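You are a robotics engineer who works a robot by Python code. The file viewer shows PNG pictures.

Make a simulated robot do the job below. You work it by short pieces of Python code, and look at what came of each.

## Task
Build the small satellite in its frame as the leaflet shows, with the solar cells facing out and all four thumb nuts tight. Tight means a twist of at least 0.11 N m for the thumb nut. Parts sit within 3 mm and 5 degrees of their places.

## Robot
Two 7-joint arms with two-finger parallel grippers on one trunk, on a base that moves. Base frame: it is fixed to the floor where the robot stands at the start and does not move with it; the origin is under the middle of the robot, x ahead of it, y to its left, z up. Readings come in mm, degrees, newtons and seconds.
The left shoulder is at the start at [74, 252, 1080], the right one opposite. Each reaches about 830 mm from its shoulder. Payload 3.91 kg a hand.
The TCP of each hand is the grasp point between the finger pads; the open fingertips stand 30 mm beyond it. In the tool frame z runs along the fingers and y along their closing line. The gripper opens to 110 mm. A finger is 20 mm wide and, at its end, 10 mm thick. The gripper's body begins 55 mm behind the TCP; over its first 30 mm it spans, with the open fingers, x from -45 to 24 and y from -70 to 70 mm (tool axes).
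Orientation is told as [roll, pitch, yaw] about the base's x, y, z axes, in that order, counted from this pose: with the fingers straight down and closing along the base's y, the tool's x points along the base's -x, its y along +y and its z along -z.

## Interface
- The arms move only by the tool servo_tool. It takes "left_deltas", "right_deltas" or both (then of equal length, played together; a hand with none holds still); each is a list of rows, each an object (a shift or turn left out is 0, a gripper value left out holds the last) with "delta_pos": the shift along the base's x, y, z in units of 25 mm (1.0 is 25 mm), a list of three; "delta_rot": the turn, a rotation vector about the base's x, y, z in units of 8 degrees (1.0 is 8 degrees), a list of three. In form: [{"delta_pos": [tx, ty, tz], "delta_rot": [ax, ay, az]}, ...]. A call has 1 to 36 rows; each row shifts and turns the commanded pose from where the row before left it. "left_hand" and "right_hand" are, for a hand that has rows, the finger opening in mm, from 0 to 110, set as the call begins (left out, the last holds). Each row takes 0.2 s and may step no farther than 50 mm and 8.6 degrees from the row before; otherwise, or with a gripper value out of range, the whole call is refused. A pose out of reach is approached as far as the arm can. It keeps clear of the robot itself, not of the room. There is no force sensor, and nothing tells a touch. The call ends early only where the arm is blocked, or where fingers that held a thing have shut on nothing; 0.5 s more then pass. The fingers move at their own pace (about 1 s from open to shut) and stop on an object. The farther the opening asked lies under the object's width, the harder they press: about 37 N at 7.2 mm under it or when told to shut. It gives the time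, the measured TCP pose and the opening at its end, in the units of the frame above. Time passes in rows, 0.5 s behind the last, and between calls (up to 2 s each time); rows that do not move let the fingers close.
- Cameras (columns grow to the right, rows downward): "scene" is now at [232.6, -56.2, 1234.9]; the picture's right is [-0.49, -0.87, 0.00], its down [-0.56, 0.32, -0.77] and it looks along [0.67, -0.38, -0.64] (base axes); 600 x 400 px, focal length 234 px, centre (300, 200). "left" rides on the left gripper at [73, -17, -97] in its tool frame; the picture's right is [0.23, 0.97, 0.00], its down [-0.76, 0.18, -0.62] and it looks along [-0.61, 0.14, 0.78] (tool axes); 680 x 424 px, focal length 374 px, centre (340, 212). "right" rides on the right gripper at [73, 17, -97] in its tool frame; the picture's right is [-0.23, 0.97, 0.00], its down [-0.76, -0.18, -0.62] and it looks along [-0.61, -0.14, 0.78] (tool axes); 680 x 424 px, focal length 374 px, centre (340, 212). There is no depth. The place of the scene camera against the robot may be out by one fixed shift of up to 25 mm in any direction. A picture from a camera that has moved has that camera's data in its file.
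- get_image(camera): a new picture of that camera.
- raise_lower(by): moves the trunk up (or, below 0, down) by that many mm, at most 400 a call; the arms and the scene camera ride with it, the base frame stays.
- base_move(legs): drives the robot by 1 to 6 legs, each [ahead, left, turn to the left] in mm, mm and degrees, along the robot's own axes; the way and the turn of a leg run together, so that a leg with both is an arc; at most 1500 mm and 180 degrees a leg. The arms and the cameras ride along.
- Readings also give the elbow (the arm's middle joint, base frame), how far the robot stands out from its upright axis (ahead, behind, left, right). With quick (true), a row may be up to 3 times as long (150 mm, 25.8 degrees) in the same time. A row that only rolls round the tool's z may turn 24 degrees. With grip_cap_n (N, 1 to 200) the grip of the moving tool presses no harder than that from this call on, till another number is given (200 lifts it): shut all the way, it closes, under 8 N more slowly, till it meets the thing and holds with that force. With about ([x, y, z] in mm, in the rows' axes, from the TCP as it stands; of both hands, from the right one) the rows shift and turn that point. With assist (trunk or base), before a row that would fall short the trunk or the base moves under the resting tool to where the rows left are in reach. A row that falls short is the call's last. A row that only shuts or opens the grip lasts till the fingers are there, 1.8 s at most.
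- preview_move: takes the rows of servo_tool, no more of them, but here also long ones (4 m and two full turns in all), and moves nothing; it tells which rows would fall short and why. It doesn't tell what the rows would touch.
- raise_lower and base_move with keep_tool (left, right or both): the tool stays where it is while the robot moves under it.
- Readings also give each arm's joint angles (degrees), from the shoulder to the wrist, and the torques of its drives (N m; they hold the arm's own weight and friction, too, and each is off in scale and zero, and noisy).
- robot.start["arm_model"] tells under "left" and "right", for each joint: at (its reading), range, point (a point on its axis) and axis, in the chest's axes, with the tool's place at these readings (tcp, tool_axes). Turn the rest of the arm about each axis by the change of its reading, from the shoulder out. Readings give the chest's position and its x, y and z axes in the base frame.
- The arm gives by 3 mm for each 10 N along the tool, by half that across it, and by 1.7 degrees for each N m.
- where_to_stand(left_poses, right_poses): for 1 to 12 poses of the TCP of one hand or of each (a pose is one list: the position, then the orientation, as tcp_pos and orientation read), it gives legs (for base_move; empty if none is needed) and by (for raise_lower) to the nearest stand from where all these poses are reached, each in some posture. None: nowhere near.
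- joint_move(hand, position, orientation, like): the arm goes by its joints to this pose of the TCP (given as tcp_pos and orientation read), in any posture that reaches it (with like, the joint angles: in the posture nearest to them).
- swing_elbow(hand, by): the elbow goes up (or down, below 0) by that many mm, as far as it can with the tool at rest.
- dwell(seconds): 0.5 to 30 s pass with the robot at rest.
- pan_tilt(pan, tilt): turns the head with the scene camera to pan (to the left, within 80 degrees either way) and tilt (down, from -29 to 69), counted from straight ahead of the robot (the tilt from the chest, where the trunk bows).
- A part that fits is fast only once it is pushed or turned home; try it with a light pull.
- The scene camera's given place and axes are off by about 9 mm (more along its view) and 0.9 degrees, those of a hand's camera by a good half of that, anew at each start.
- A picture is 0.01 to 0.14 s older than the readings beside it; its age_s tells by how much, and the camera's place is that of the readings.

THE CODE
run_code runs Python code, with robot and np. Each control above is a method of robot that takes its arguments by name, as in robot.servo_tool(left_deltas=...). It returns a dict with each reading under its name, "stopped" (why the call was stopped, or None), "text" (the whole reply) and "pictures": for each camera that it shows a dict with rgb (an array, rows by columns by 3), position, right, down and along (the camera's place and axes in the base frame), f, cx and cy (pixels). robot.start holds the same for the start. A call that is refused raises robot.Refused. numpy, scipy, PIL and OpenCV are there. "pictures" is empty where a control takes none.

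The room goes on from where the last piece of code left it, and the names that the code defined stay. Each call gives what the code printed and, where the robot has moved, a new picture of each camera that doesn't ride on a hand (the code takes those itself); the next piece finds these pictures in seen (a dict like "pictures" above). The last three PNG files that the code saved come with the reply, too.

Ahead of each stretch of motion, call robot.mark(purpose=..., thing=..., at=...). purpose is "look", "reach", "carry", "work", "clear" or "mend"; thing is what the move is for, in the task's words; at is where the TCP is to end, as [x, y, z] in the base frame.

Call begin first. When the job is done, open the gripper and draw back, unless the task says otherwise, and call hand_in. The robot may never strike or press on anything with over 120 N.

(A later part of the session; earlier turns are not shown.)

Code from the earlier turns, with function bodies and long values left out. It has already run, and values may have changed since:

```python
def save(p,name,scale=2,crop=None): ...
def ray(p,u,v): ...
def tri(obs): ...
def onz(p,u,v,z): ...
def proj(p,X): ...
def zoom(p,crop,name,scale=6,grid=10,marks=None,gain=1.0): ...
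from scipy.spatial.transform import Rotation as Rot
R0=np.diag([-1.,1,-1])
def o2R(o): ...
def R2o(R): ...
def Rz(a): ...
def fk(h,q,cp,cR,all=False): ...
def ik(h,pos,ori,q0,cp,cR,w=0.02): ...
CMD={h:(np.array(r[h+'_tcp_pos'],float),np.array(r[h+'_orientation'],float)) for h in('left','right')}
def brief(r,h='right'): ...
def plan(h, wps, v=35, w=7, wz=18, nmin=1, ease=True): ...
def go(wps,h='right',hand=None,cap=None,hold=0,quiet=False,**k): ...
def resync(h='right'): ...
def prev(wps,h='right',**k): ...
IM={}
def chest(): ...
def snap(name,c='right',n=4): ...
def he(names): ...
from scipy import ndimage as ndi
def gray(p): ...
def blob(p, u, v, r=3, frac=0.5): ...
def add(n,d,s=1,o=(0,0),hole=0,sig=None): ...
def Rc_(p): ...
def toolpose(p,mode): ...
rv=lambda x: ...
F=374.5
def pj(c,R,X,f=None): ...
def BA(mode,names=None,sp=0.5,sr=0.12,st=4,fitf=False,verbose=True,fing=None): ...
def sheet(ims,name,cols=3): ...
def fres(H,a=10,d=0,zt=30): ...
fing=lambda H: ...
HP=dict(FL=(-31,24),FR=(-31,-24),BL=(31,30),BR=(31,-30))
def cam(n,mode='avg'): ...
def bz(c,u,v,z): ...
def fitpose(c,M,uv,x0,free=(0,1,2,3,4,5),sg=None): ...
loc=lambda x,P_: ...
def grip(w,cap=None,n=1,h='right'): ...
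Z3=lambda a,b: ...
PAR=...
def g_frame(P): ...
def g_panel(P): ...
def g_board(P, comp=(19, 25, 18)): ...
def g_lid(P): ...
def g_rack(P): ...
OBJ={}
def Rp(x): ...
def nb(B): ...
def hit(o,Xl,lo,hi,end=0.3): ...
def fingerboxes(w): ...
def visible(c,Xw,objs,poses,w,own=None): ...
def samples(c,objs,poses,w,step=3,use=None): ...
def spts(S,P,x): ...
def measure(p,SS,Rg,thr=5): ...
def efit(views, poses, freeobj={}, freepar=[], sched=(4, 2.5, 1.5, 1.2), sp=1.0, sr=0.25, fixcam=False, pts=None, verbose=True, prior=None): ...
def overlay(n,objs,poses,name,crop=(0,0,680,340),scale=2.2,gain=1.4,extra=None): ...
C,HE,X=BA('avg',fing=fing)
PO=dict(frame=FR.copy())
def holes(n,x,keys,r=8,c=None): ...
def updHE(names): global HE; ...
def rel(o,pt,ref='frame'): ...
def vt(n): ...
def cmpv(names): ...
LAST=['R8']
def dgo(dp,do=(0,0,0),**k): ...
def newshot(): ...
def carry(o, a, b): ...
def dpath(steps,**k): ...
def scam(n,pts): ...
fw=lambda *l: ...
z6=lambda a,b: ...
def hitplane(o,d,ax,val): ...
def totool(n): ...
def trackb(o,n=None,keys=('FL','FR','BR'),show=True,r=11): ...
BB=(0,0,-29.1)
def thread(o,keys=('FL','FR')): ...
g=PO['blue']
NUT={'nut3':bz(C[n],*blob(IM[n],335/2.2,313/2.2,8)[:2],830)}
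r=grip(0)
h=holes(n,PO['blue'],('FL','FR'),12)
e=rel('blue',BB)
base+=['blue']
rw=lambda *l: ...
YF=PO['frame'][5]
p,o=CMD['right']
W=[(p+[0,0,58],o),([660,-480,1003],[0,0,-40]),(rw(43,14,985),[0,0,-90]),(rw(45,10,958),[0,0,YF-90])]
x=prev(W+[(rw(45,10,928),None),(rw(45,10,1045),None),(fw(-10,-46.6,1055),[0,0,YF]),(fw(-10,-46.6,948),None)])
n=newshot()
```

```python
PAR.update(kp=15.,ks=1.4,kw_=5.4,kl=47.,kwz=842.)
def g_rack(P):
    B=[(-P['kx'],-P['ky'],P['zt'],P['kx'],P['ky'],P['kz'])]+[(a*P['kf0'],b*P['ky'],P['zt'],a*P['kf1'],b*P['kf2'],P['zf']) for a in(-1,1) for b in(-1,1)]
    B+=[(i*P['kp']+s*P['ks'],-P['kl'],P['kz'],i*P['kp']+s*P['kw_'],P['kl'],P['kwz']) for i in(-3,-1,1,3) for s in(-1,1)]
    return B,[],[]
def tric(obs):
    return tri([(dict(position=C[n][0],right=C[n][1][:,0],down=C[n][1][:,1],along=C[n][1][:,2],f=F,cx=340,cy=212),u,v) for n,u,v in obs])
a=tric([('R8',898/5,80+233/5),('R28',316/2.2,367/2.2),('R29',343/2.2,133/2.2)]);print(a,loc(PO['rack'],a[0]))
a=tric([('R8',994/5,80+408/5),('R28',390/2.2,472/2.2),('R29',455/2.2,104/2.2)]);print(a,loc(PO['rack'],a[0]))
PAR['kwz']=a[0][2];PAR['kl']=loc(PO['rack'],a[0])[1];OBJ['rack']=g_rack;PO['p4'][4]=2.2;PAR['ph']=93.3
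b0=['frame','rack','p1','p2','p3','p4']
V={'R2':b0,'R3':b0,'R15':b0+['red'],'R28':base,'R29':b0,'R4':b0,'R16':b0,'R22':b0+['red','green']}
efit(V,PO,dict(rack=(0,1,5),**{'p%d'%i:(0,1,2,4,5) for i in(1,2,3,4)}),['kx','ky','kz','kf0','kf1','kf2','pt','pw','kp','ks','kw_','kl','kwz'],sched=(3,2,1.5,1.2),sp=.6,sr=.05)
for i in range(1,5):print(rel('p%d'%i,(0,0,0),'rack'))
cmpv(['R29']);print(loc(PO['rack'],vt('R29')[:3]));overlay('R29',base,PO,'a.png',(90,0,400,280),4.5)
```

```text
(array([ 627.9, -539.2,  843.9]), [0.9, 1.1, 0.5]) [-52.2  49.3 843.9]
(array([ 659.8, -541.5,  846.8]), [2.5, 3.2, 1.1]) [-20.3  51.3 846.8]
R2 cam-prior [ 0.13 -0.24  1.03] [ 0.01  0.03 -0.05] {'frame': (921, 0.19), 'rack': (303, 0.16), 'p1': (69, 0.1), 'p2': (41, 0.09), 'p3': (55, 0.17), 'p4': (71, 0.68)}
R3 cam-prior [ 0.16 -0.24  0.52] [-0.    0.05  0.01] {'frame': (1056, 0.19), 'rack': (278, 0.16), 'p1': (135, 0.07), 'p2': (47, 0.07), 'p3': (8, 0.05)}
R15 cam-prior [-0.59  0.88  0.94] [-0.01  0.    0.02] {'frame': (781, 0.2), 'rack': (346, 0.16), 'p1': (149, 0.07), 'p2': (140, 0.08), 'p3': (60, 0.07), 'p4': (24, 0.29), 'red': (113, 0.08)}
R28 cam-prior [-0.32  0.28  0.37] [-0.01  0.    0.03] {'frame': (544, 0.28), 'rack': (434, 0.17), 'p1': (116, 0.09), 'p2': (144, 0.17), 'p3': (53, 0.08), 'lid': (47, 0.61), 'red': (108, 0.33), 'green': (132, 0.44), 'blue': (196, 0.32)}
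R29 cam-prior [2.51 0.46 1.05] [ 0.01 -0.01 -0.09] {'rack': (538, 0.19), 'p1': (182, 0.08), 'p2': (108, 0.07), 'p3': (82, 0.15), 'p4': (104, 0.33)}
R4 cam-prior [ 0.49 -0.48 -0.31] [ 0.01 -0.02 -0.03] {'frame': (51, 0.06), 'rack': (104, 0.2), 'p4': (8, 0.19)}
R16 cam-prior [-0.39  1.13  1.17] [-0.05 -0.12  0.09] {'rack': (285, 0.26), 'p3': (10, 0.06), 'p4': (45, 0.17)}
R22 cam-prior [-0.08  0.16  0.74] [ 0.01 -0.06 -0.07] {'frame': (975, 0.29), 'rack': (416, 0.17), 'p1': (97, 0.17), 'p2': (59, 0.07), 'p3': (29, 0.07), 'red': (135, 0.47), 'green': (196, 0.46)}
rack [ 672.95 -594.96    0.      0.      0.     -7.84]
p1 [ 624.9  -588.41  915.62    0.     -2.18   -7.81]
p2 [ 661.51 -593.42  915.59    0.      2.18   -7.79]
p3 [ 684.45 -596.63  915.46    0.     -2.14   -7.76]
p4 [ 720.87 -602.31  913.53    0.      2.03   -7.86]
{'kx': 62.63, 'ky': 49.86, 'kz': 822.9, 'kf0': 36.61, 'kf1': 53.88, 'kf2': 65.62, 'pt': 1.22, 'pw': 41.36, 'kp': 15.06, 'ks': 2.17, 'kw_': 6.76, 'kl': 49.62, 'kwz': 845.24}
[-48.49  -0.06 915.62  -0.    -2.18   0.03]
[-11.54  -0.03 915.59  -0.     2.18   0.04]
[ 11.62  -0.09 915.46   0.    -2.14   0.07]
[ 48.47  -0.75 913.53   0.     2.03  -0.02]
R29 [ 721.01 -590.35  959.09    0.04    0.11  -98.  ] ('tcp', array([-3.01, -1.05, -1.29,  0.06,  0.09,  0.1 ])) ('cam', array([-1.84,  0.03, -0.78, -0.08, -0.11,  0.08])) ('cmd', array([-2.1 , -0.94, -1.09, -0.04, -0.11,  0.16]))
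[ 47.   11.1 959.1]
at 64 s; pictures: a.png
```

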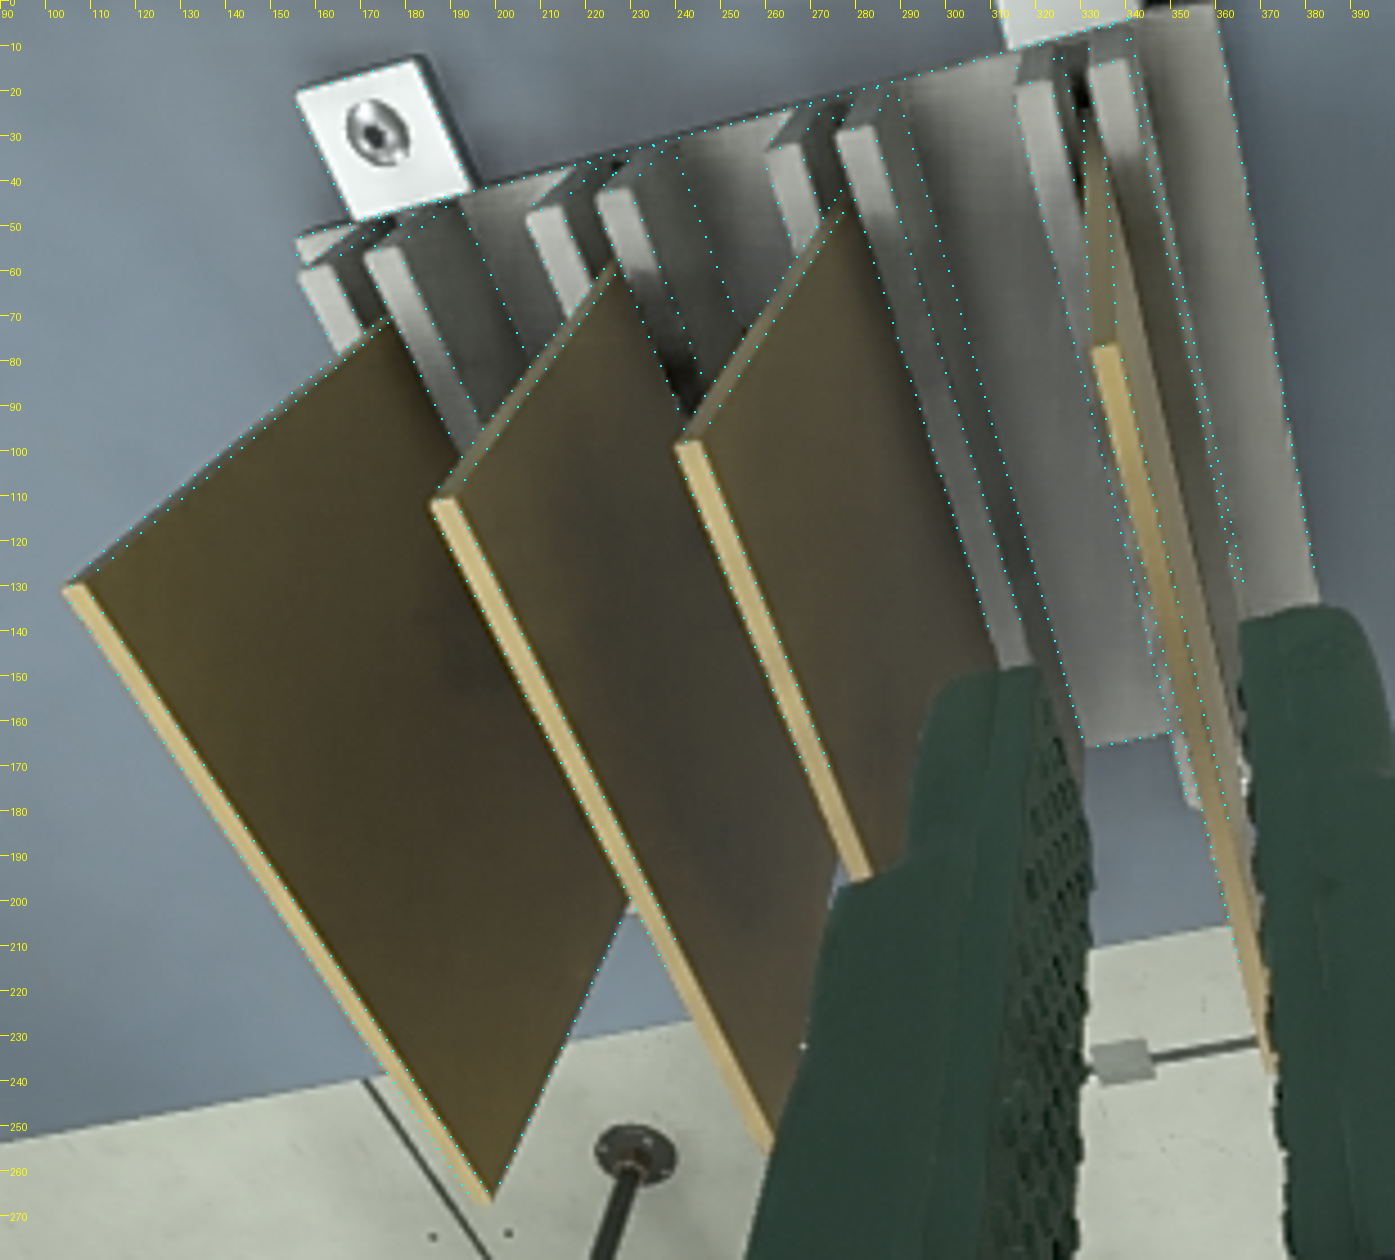

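```python
PO['p4']=np.r_[rw(48.5,-.05,915.6),0,2.18,-7.82];PAR['ph']=92.7
robot.mark(purpose='reach',thing='solar panel',at=rw(43,9,927.5).tolist())
dpath([(-1.8,-1,-10,0,0,.15),(0,0,-20.5)],v=8)
n=newshot()
OFF=[np.array([2.5,.5,1.0])]
_cam=cam
def cam(n,mode='avg'):
    a,b=_cam(n,mode);return a+IM[n].get('off',0),b
IM['R29']['off']=OFF[0];IM[n]['off']=OFF[0];C[n]=cam(n)
efit({n:b0},PO,sp=1,sr=.06);cmpv([n]);e=loc(PO['rack'],vt(n)[:3]);print(e);overlay(n,b0,PO,'a.png');LAST[0]=n
assert abs(e[0]-45.1)<1
grip(0,n=2)
n=newshot();IM[n]['off']=OFF[0];C[n]=C[LAST[0]]
PO['p4']=np.r_[rw(e[0],-.05,915.6),0,0,-7.82]
efit({n:b0},PO,dict(p4=(0,1,4,5)),sp=1,sr=.06);cmpv([n]);overlay(n,b0,PO,'b.png',(270,0,420,200),6);LAST[0]=n;print(rel('p4',(0,0,0),'rack'))
```

```text
t 65.0 right [716.8, -592.8, 927.2] [0.2, 0.1, -97.9] w 15.9 q [123.0, 67.6, -85.9, 100.9, 91.8, -95.5, 123.0] tq [13.35, -0.32, 7.49, -0.24, -0.12, 0.08, -0.04]  
R30 cam-prior [0.01 0.64 0.37] [ 0.07  0.05 -0.05] {'rack': (541, 0.2), 'p1': (217, 0.08), 'p2': (132, 0.08), 'p3': (84, 0.16), 'p4': (113, 0.34)}
R30 [ 719.46 -592.36  928.49    0.05    0.09  -97.91] ('tcp', array([-2.66, -0.44, -1.29,  0.15,  0.01,  0.01])) ('cam', array([-2.05, -2.12, -1.33, -0.02, -0.14,  0.1 ])) ('cmd', array([-2.47,  0.32, -0.99, -0.05, -0.09,  0.22]))
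[ 45.7   8.9 928.5]
t 65.8 right [716.8, -592.8, 927.1] [0.2, 0.1, -97.9] w 1.6 q [123.0, 67.6, -85.9, 100.9, 91.9, -95.5, 123.0] tq [13.51, 0.17, 7.72, -0.66, -0.02, -0.01, -0.04]  
R31 cam-prior [0.12 0.68 0.35] [ 0.08  0.07 -0.04] {'rack': (571, 0.2), 'p1': (216, 0.08), 'p2': (159, 0.07), 'p3': (101, 0.18), 'p4': (65, 0.35)}
p4 [ 717.47 -601.24  915.6     0.      0.27   -8.48]
R31 [ 719.48 -592.3   928.36    0.02    0.09  -97.9 ] ('tcp', array([-2.68, -0.5 , -1.26,  0.18,  0.01, -0.  ])) ('cam', array([-2.22, -2.17, -1.3 , -0.01, -0.15,  0.08])) ('cmd', array([-2.5 ,  0.27, -0.86, -0.02, -0.09,  0.21]))
[ 44.96  -0.16 915.6    0.     0.27  -0.64]
at 66 s; pictures: scene, a.png, b.png
```

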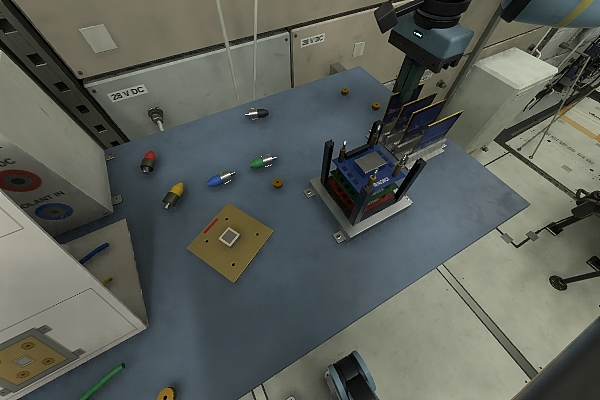

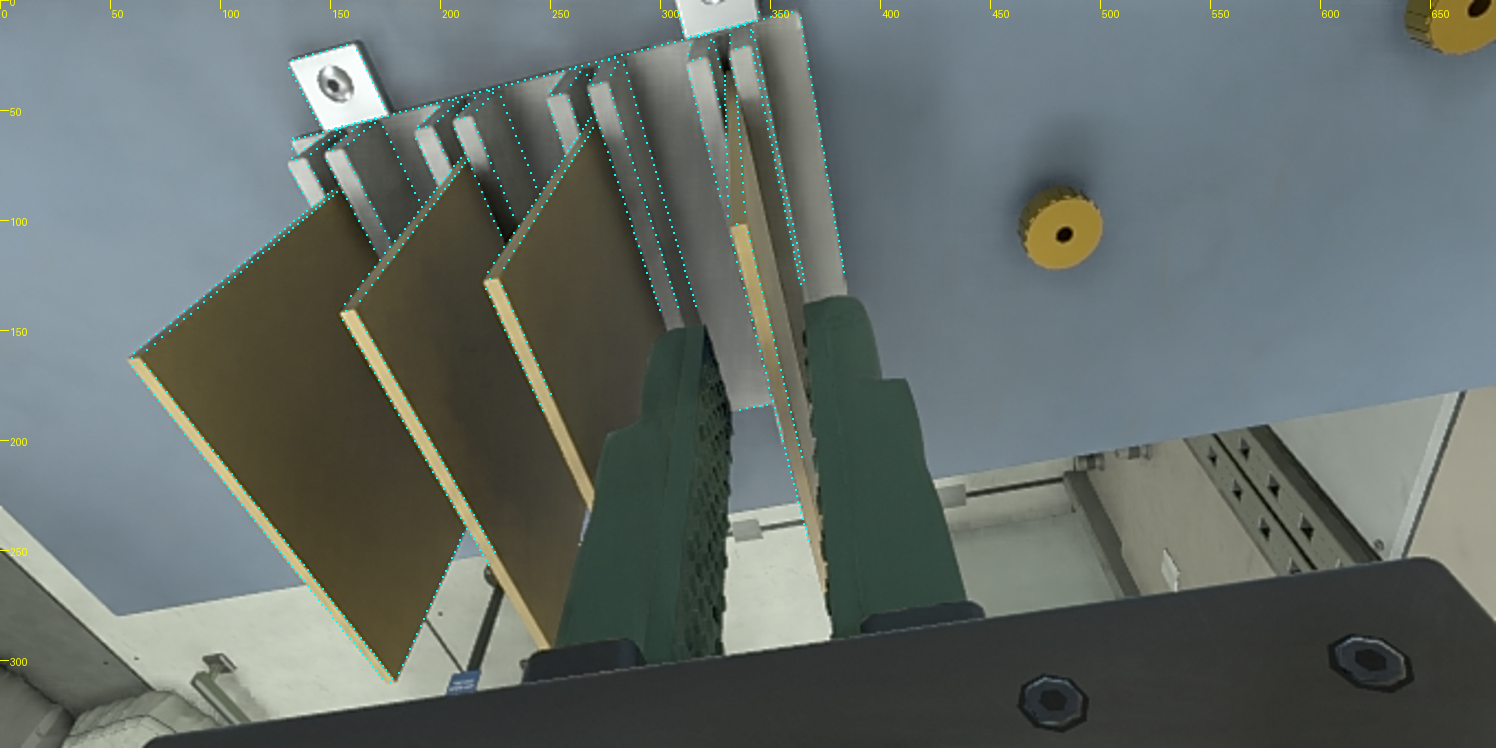

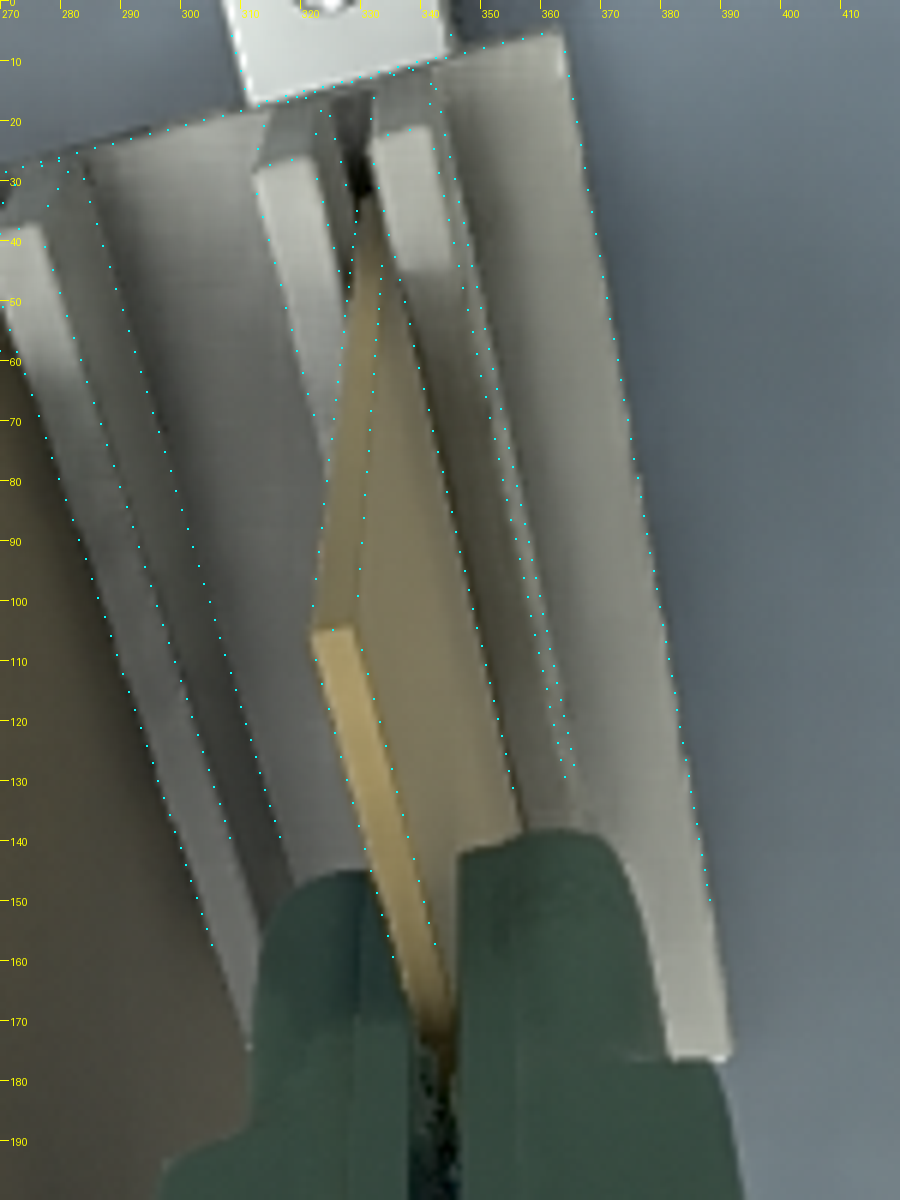

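```python
PAR['pt']=1.12
def intool(o,n):
    v=vt(n);R=o2R(v[3:]);x=PO[o];return (R.T@(x[:3]-v[:3])).round(2),Rot.from_matrix(R0@R.T@Rp(x)).as_euler('xyz',degrees=True).round(2)
efit({n:b0},PO,dict(p4=(0,1,4,5)),fixcam=True,sched=(1.5,1.2));print(intool('p4',n))
PO['p4'][4:]=[0,-7.9]
GC=(PAR['g1']+PAR['g2'])/2
def ptarget(a,zb):   # a: turn of the panel against the frame; cells face out
    return np.r_[fw(*(Rz(a)@np.array([-GC,0,zb+PAR['ph']]))),0,0,YF+a]
def tcpfor(o,xt,n):
    v=vt(n);x=PO[o];D=Rp(xt)@Rp(x).T;return xt[:3]+D@(v[:3]-x[:3]),R2o(D@o2R(v[3:]))
tp,to=tcpfor('p4',ptarget(90,945),n);print(tp,to);tp-=[.4,.2,1]
p,o=CMD['right']
W=[(p+[0,0,45],o),(p+[0,0,105],o),((p+tp)/2*[1,1,0]+[0,-10,1062],[0,0,YF-35]),(tp+[0,-5,9],[0,0,YF]),(tp,[0,0,YF])]
assert 'every row' in prev(W,v=25)['text']
robot.mark(purpose='carry',thing='solar panel',at=(tp-[0,0,101]).tolist())
go(W,v=25)
n=newshot();C[n]=cam(n);carry('p4',C[LAST[0]],C[n]);c0=C[n];x0=PO['p4'].copy()
efit({n:base},PO,dict(p4=(0,1,2,3,4,5)),sp=.7,sr=.08);PO['p4']=x0;carry('p4',c0,C[n]);cmpv([n]);LAST[0]=n
print(rel('p4',(0,41,-92.7)),rel('p4',(0,-41,-92.7)))
overlay(n,base,PO,'a.png');overlay(n,base,PO,'b.png',(270,0,420,200),6)
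zoom(snap('S11','scene'),(320,0,520,200),'c.png',6,gain=1.6)
```

```text
R31 cam-prior [0.12 0.68 0.35] [ 0.08  0.07 -0.04] {'rack': (572, 0.2), 'p1': (216, 0.17), 'p2': (159, 0.08), 'p3': (101, 0.08), 'p4': (66, 0.14)}
p4 [ 717.66 -601.26  915.6     0.      0.09   -8.08]
(array([-9.15, -0.58, 12.75]), array([-0.09,  0.11, 89.82]))
[ 616.78273751 -457.06398725 1050.46411894] [ 0.02280875  0.09397047 -7.82905843]
21 rows: every row is in reach
t 70.5 right [616.1, -457.0, 1049.5] [-0.2, 0.0, -8.0] w 1.6 q [134.7, 63.4, -73.7, 125.4, 112.2, -109.1, 66.4] tq [10.82, -1.58, 6.2, -2.34, -0.02, 0.04, -0.13]  
R32 cam-prior [-0.17  0.57  0.56] [ 0.03 -0.05 -0.02] {'frame': (277, 0.29), 'rack': (310, 0.17), 'p1': (108, 0.18), 'p2': (111, 0.2), 'p3': (82, 0.19), 'p4': (107, 0.08), 'lid': (71, 0.57), 'blue': (102, 0.29)}
p4 [ 624.16 -457.9  1042.61   -0.7     0.32   82.16]
R32 [ 616.94 -457.22 1050.21   -0.14   -0.1    -8.01] ('tcp', array([-0.84,  0.22, -0.71, -0.06,  0.1 ,  0.01])) ('cam', array([ 1.03, -1.41, -0.51, -0.02, -0.01,  0.03])) ('cmd', array([-0.56, -0.04, -0.74,  0.14,  0.1 ,  0.18]))
[-40.46 -46.97 944.64  -0.2    0.17  89.81] [ 41.54 -47.23 944.92  -0.2    0.17  89.81]
at 70 s; pictures: scene, a.png, b.png, c.png
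```

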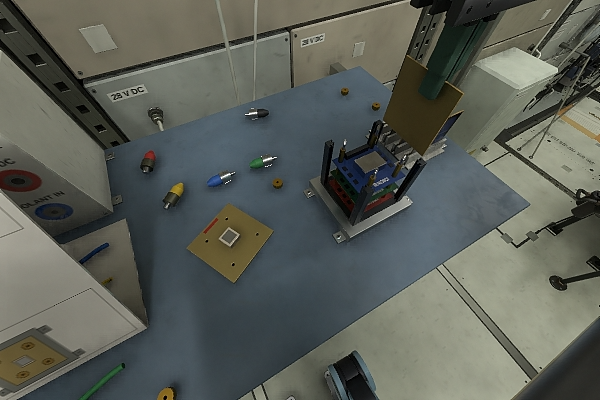

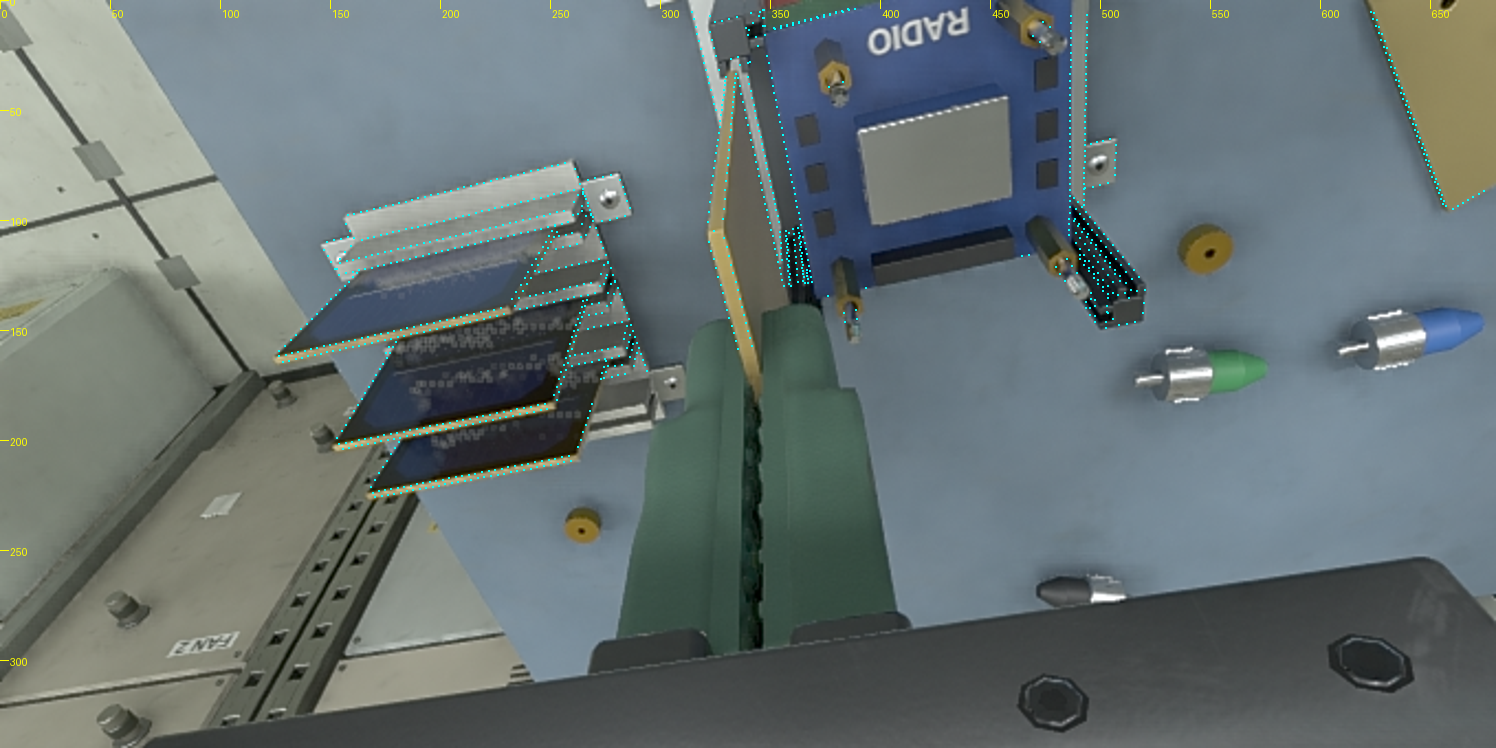

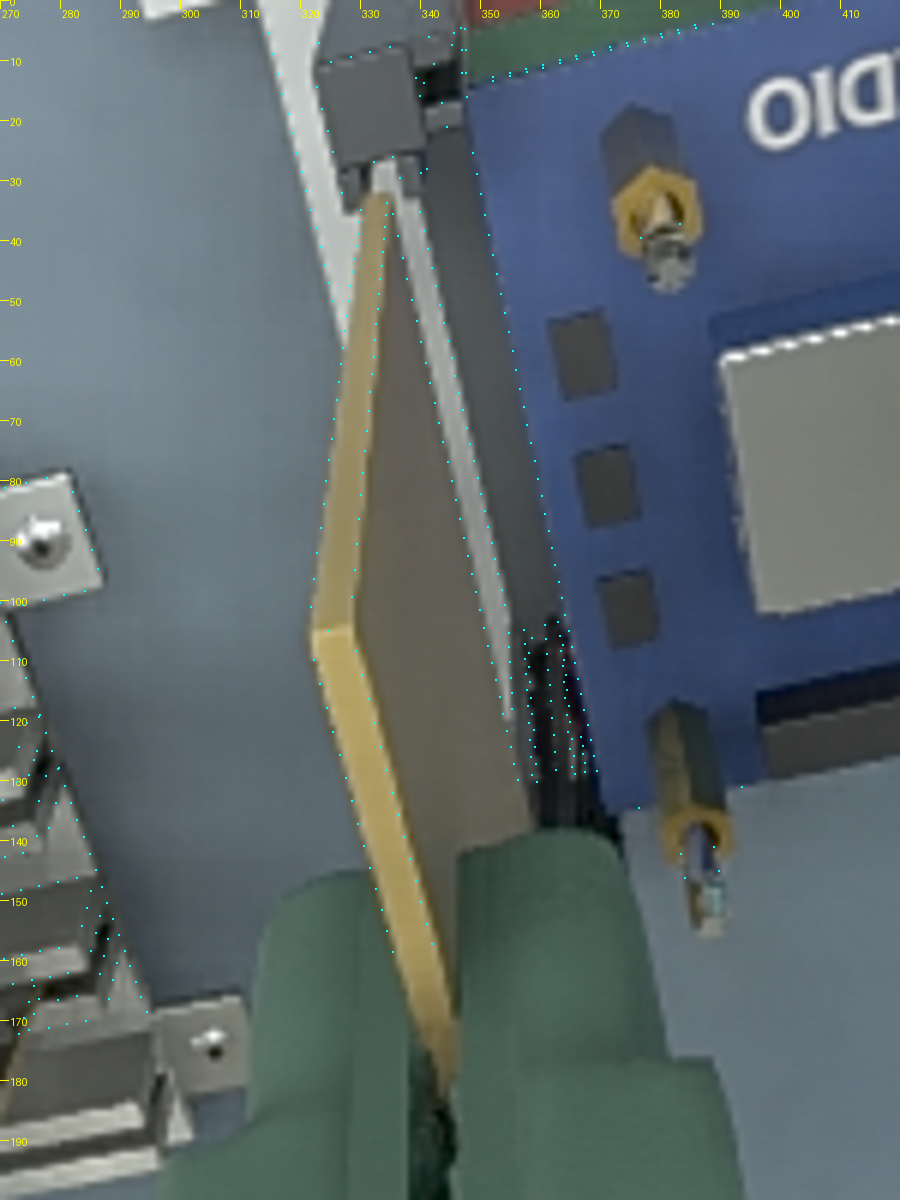

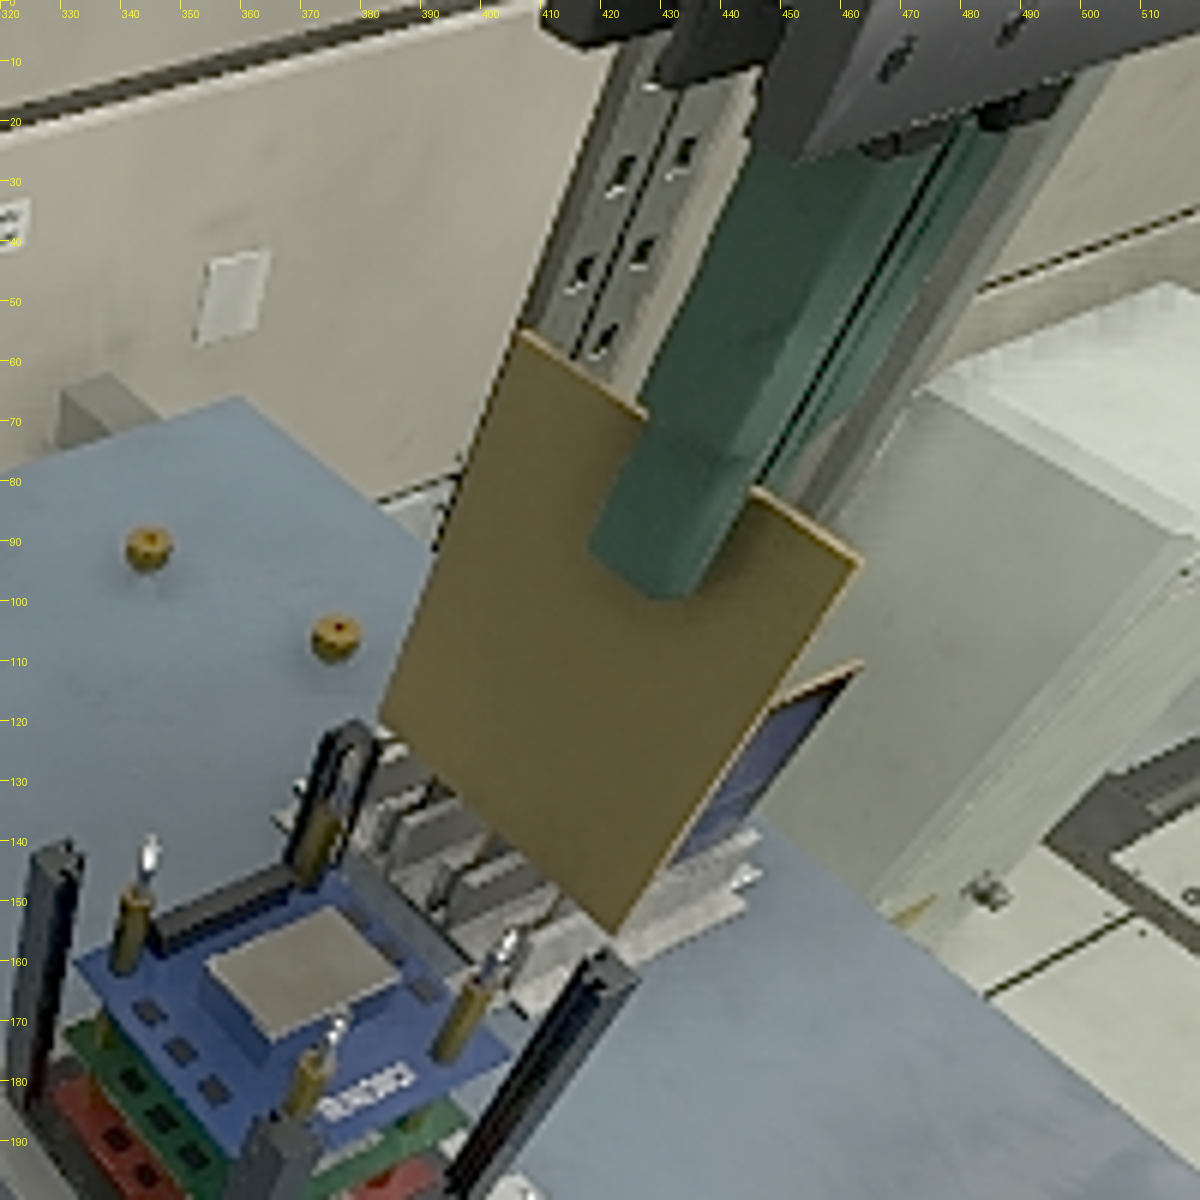

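```python
def lw(o,*l): return PO[o][:3]+Rp(PO[o])@np.array(l,float)
def edge1(n,X0,dirw,Rg=3):
    # shift (mm) along dirw of the strongest edge near X0
    p=IM[n];u=pj(*C[n],X0);d=pj(*C[n],X0+dirw)-u;s=np.linalg.norm(d);d/=s;a=np.arange(-Rg-.5,Rg+.51,.125);G=0
    for k in(-.8,0,.8):
        Qq=u+a[:,None]*d+k*np.array([-d[1],d[0]]);G=G+np.stack([ndi.map_coordinates(ch,[Qq[:,1]-.5,Qq[:,0]-.5],order=3,prefilter=False) for ch in p['spl']],-1)/3
    y=(G[:,0]-G[:,2]);g=-(y[8:]-y[:-8]);return a[4:-4][g.argmax()]/s
def trackp(o,a,n=None,fit=True,off=None,sched=(4,2.5,1.5,1.2)):
    if n is None:
        n=newshot()
        if off is not None: IM[n]['off']=np.array(off,float)
        C[n]=cam(n);carry(o,C[LAST[0]],C[n]);c0=C[n];x0=PO[o].copy()
        efit({n:base},PO,{o:range(6)},sp=.9,sr=.06,sched=sched,verbose=False);PO[o]=x0;carry(o,c0,C[n]);LAST[0]=n
        print(n,'cam-prior',(C[n][0]-_cam(n)[0]).round(2),Rot.from_matrix(C[n][1]@c0[1].T).as_rotvec(degrees=True).round(2))
    if fit:
        x0=PO[o].copy()
        efit({n:base},PO,{o:(0,1,4,5)},fixcam=True,sched=(2,1.2),prior=lambda cs,ps,P:np.r_[((ps[o]-x0)[:3]@Rp(x0))[1]/.01],verbose=False)
    cmpv([n]);print('in tool',*intool(o,n))
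    s=1 if np.linalg.norm(lw(o,0,41,0)-C[n][0])<np.linalg.norm(lw(o,0,-41,0)-C[n][0]) else -1
    ey=Rp(PO[o])[:,1]*s
    print('corner beyond model (mm): bottom',round(edge1(n,lw(o,0,s*41.2,-92.7),ey),2))
    PO['slot']=ptarget(a,0);PO['slot'][2]=0
    print('in slot frame: near',rel(o,(0,s*41.2,-92.7),'slot')[:3],'far',rel(o,(0,-s*41.2,-92.7),'slot')[:3],'mid',rel(o,(0,0,-92.7),'slot'))
    u=pj(*C[n],lw(o,0,s*41.2,-92.7)).round().astype(int);v0=max(0,u[1]-25)
    mk=[pj(*C[n],lw(o,t*1.1,s*41.2,-92.7)) for t in(-1,1)]+[pj(*C[n],lw('slot',t*1.5,s*y,938)) for t in(-1,1) for y in(38.55,41.98)]
    sheet([zoom(IM[n],(u[0]-22,v0,u[0]+22,v0+44),None,16,marks=mk,gain=1.3),overlay(n,base,PO,None,(200,0,480,280),2.5)],'a.png',2)
    return n
trackp('p4',90,'R32');
```

```text
R32 [ 616.94 -457.22 1050.21   -0.14   -0.1    -8.01] ('tcp', array([-0.84,  0.22, -0.71, -0.06,  0.1 ,  0.01])) ('cam', array([ 1.03, -1.41, -0.51, -0.02, -0.01,  0.03])) ('cmd', array([-0.56, -0.04, -0.74,  0.14,  0.1 ,  0.18]))
in tool [-9.15 -0.34 12.75] [-0.09 -0.03 90.18]
corner beyond model (mm): bottom 0.29
in slot frame: near [ -0.15  40.66 944.63] far [ -0.15 -41.74 944.92] mid [ -0.15  -0.54 944.78  -0.2    0.12   0.  ]
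at 70 s; pictures: a.png
```

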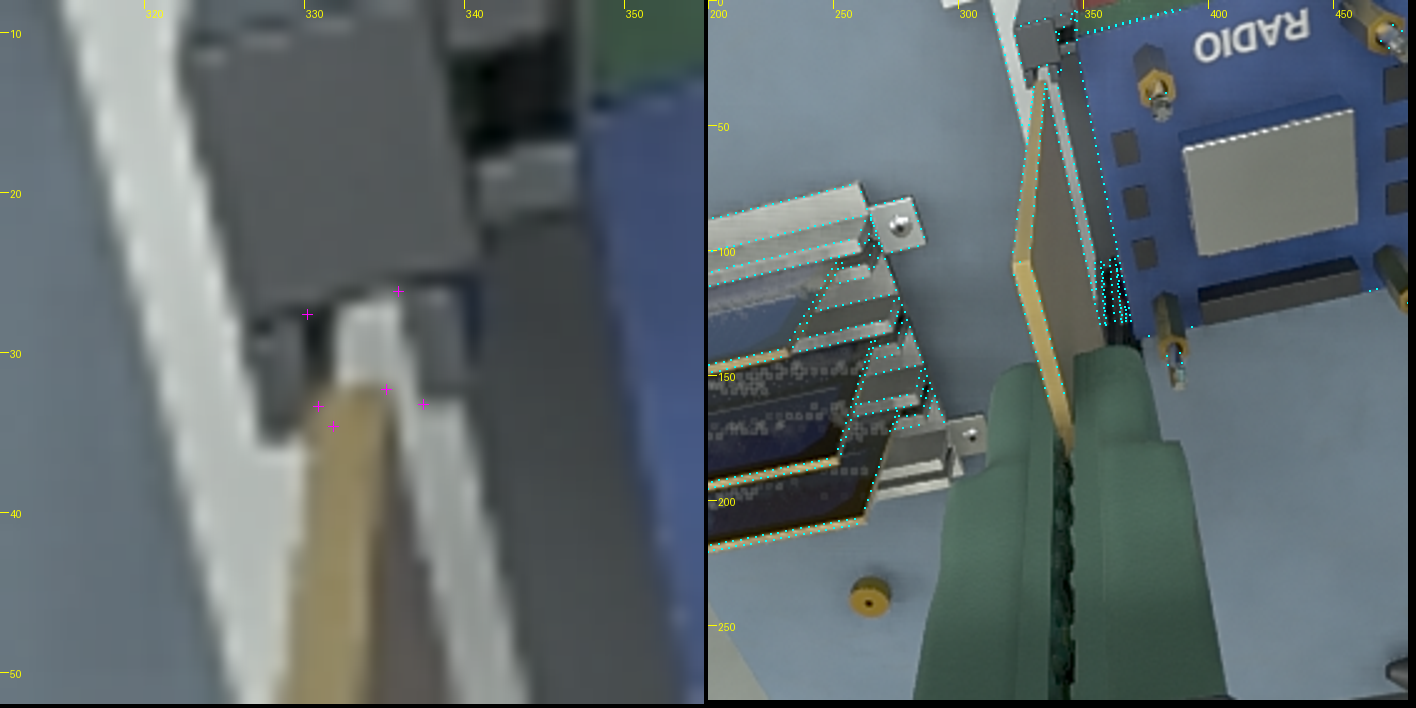

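```python
def spath(a,steps,**k):
    S=[]
    for s in steps:
        s=np.r_[s,np.zeros(6-len(s))];S.append(np.r_[Rz(a)@s[:3],Rz(a)@s[3:]])
    return dpath(S,**k)
spath(90,[(.12,.35,-5.5)],v=2.5);trackp('p4',90);
```

```text
t 71.3 right [616.6, -457.8, 1044.7] [-0.1, 0.0, -8.1] w 1.6 q [134.0, 63.7, -73.9, 125.9, 111.6, -108.6, 66.3] tq [11.08, -0.94, 5.81, -2.25, -0.05, 0.03, -0.12]  
R33 cam-prior [ 0.16 -0.61  0.37] [ 0.01 -0.06  0.02]
R33 [ 617.18 -457.34 1044.67   -0.13   -0.09   -8.08] ('tcp', array([-0.58, -0.46,  0.03,  0.03,  0.09, -0.02])) ('cam', array([ 0.05,  1.58, -0.91, -0.07,  0.01, -0.03])) ('cmd', array([-1.12,  0.24, -0.7 ,  0.13,  0.09,  0.25]))
in tool [-9.15 -0.32 12.75] [-0.09 -0.03 90.21]
corner beyond model (mm): bottom 0.35
in slot frame: near [ -0.18  40.43 939.1 ] far [ -0.23 -41.97 939.37] mid [ -0.2   -0.77 939.23  -0.19   0.11  -0.04]
at 71 s; pictures: scene, a.png
```

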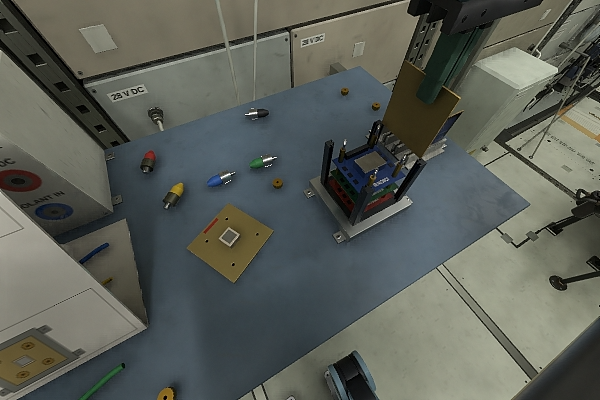

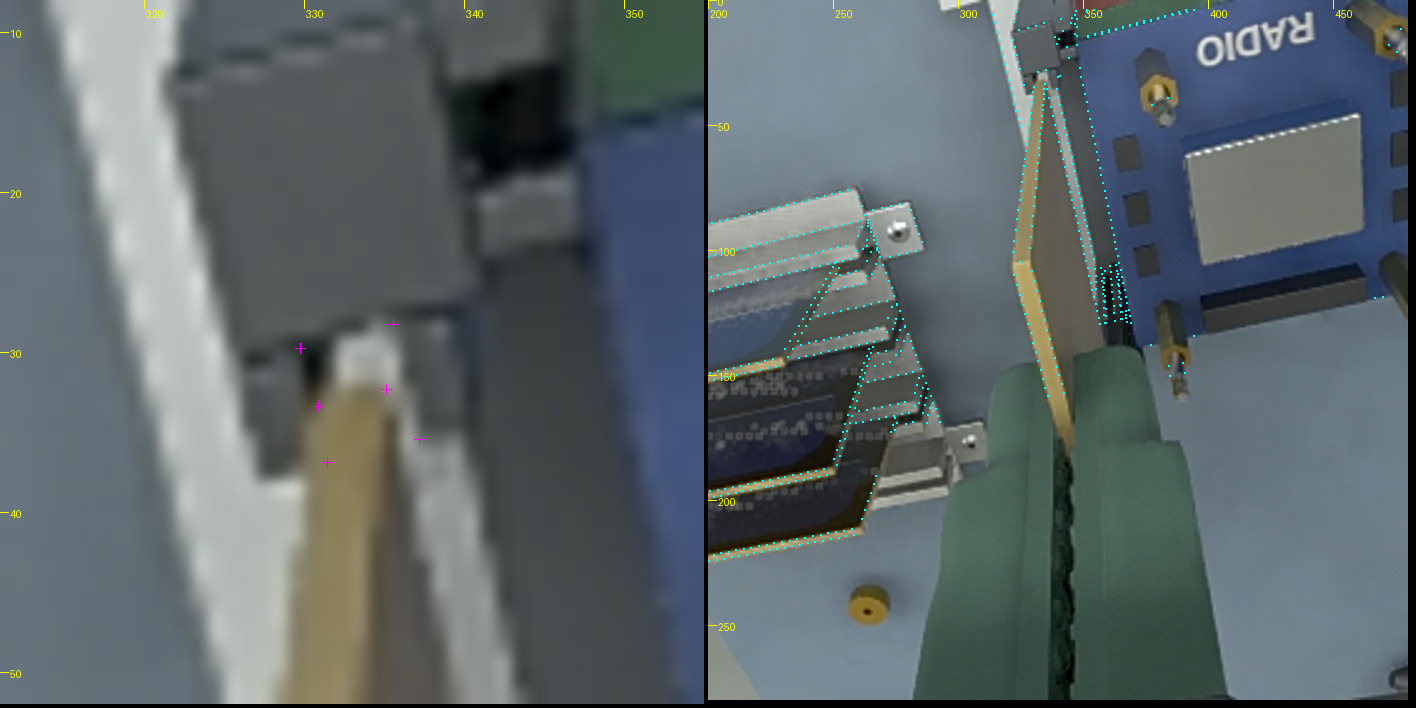

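```python
spath(90,[(.15,.7,-.2),(0,0,-4.3)],v=1.0,ease=False);trackp('p4',90);
```

```text
t 72.9 right [615.6, -456.5, 1039.4] [-0.1, 0.0, -8.1] w 1.6 q [133.5, 64.0, -74.1, 126.4, 111.1, -108.1, 66.4] tq [10.43, -1.1, 6.46, -1.93, -0.07, 0.04, -0.09]  
R34 cam-prior [ 0.57 -0.55  0.97] [-0.04 -0.03 -0.01]
R34 [ 616.44 -456.65 1040.22   -0.13   -0.1    -8.1 ] ('tcp', array([-0.84,  0.15, -0.82,  0.03,  0.1 , -0.  ])) ('cam', array([-0.39,  1.09, -1.23,  0.03, -0.03,  0.02])) ('cmd', array([-1.06, -0.2 , -0.76,  0.13,  0.1 ,  0.26]))
in tool [-9.14 -0.3  12.75] [-0.09 -0.01 90.21]
corner beyond model (mm): bottom 0.06
in slot frame: near [  0.41  41.25 934.65] far [  0.34 -41.15 934.93] mid [  0.37   0.05 934.79  -0.19   0.12  -0.05]
at 73 s; pictures: scene, a.png
```

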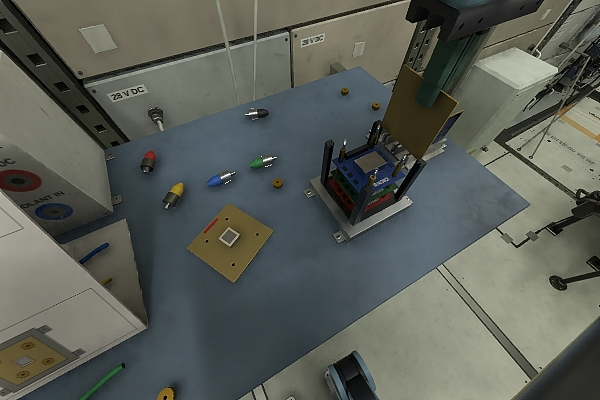

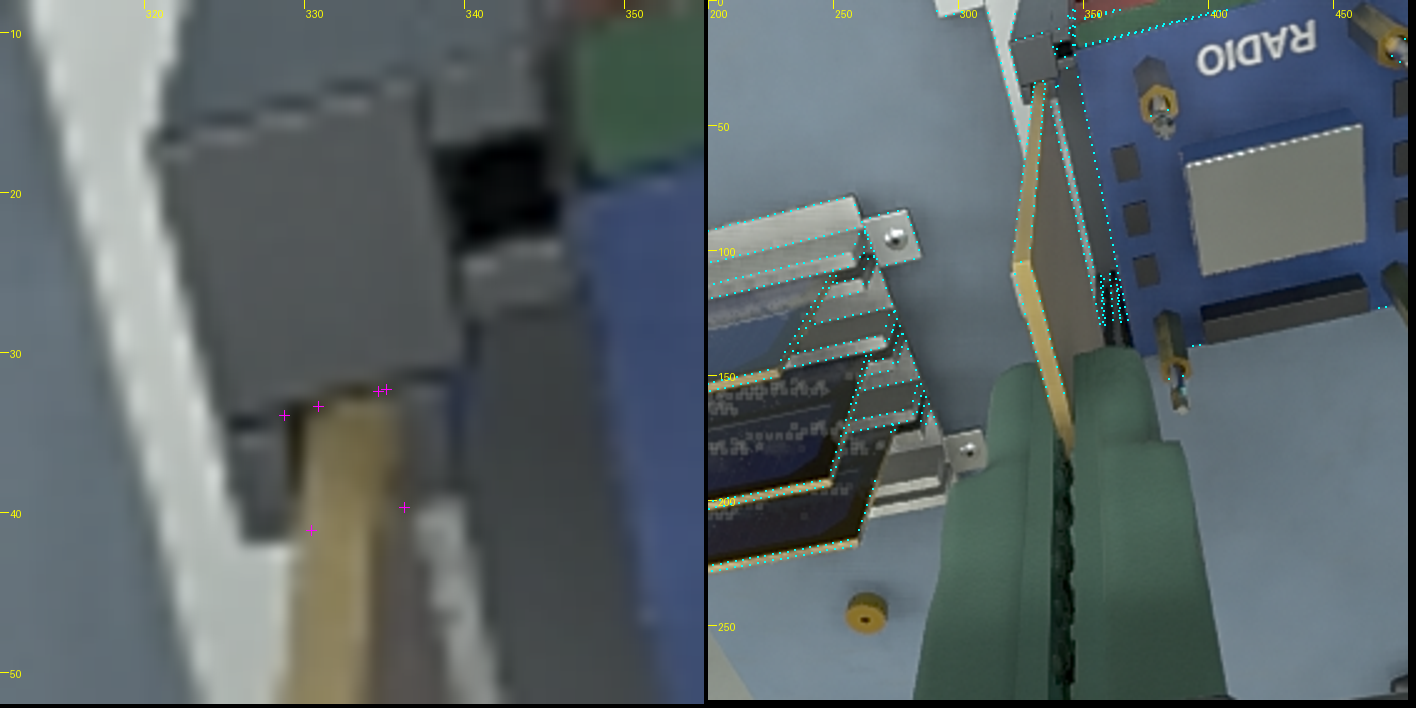

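```python
PB=(0,0,-92.7)
def lag(n): return vt(n)[2]-CMD['right'][0][2]
def slide(o,a,off=None):
    l0=lag(LAST[0]);e=rel(o,PB,'slot')
    spath(a,[(-e[0]*.7,-e[1]*.7,-35)],v=7);n=trackp(o,a,fit=False,off=off)
    assert lag(n)<l0+1.5
    e=rel(o,PB,'slot');t=rel(o,(0,0,-46),'slot')
    spath(a,[(-t[0]*.7,-t[1]*.7,843.5-2-e[2])],v=7);n=trackp(o,a,fit=False,off=off);print('lag',l0,lag(n))
    overlay(n,base,PO,'a.png');return n
n=slide('p4',90)
```

```text
t 74.5 right [616.0, -457.0, 1005.9] [-0.1, -0.1, -8.1] w 1.6 q [130.4, 65.8, -77.1, 129.3, 106.8, -103.9, 65.8] tq [10.33, -1.45, 6.46, -1.22, -0.06, -0.05, -0.03]  
R35 cam-prior [ 0.62  0.2  -0.42] [ 0.05  0.03 -0.02]
R35 [ 616.35 -456.85 1005.45   -0.13   -0.13   -8.11] ('tcp', array([-0.35, -0.15,  0.45,  0.03,  0.03,  0.01])) ('cam', array([-0.74, -0.36,  0.52, -0.11, -0.11,  0.04])) ('cmd', array([-0.97, -0.26, -0.99,  0.13,  0.13,  0.27]))
in tool [-9.14 -0.3  12.75] [-0.09 -0.01 90.21]
corner beyond model (mm): bottom 1.1
in slot frame: near [  0.21  41.25 899.87] far [  0.12 -41.15 900.19] mid [  0.16   0.05 900.03  -0.22   0.12  -0.07]
t 76.6 right [617.5, -457.5, 948.4] [-0.1, 0.0, -8.1] w 1.6 q [123.2, 67.6, -80.1, 132.3, 98.5, -98.2, 65.2] tq [8.45, -0.49, 5.11, -0.84, 0.05, 0.11, -0.04]  
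R36 cam-prior [-0.19  0.71  0.8 ] [-0.06  0.03 -0.01]
R36 [ 616.61 -456.99  948.88   -0.22   -0.03   -8.08] ('tcp', array([ 0.89, -0.51, -0.48,  0.12,  0.03, -0.02])) ('cam', array([-0.42, -0.68, -1.11,  0.01, -0.06,  0.04])) ('cmd', array([-1.09, -0.33, -2.95,  0.22,  0.03,  0.25]))
in tool [-9.14 -0.3  12.75] [-0.09 -0.01 90.21]
corner beyond model (mm): bottom -0.87
in slot frame: near [ -0.06  41.16 843.35] far [ -0.11 -41.24 843.53] mid [ -0.09  -0.04 843.44  -0.12   0.2   -0.04]
lag 0.7554355270710857 2.9497731274958596
at 77 s; pictures: scene, a.png
```

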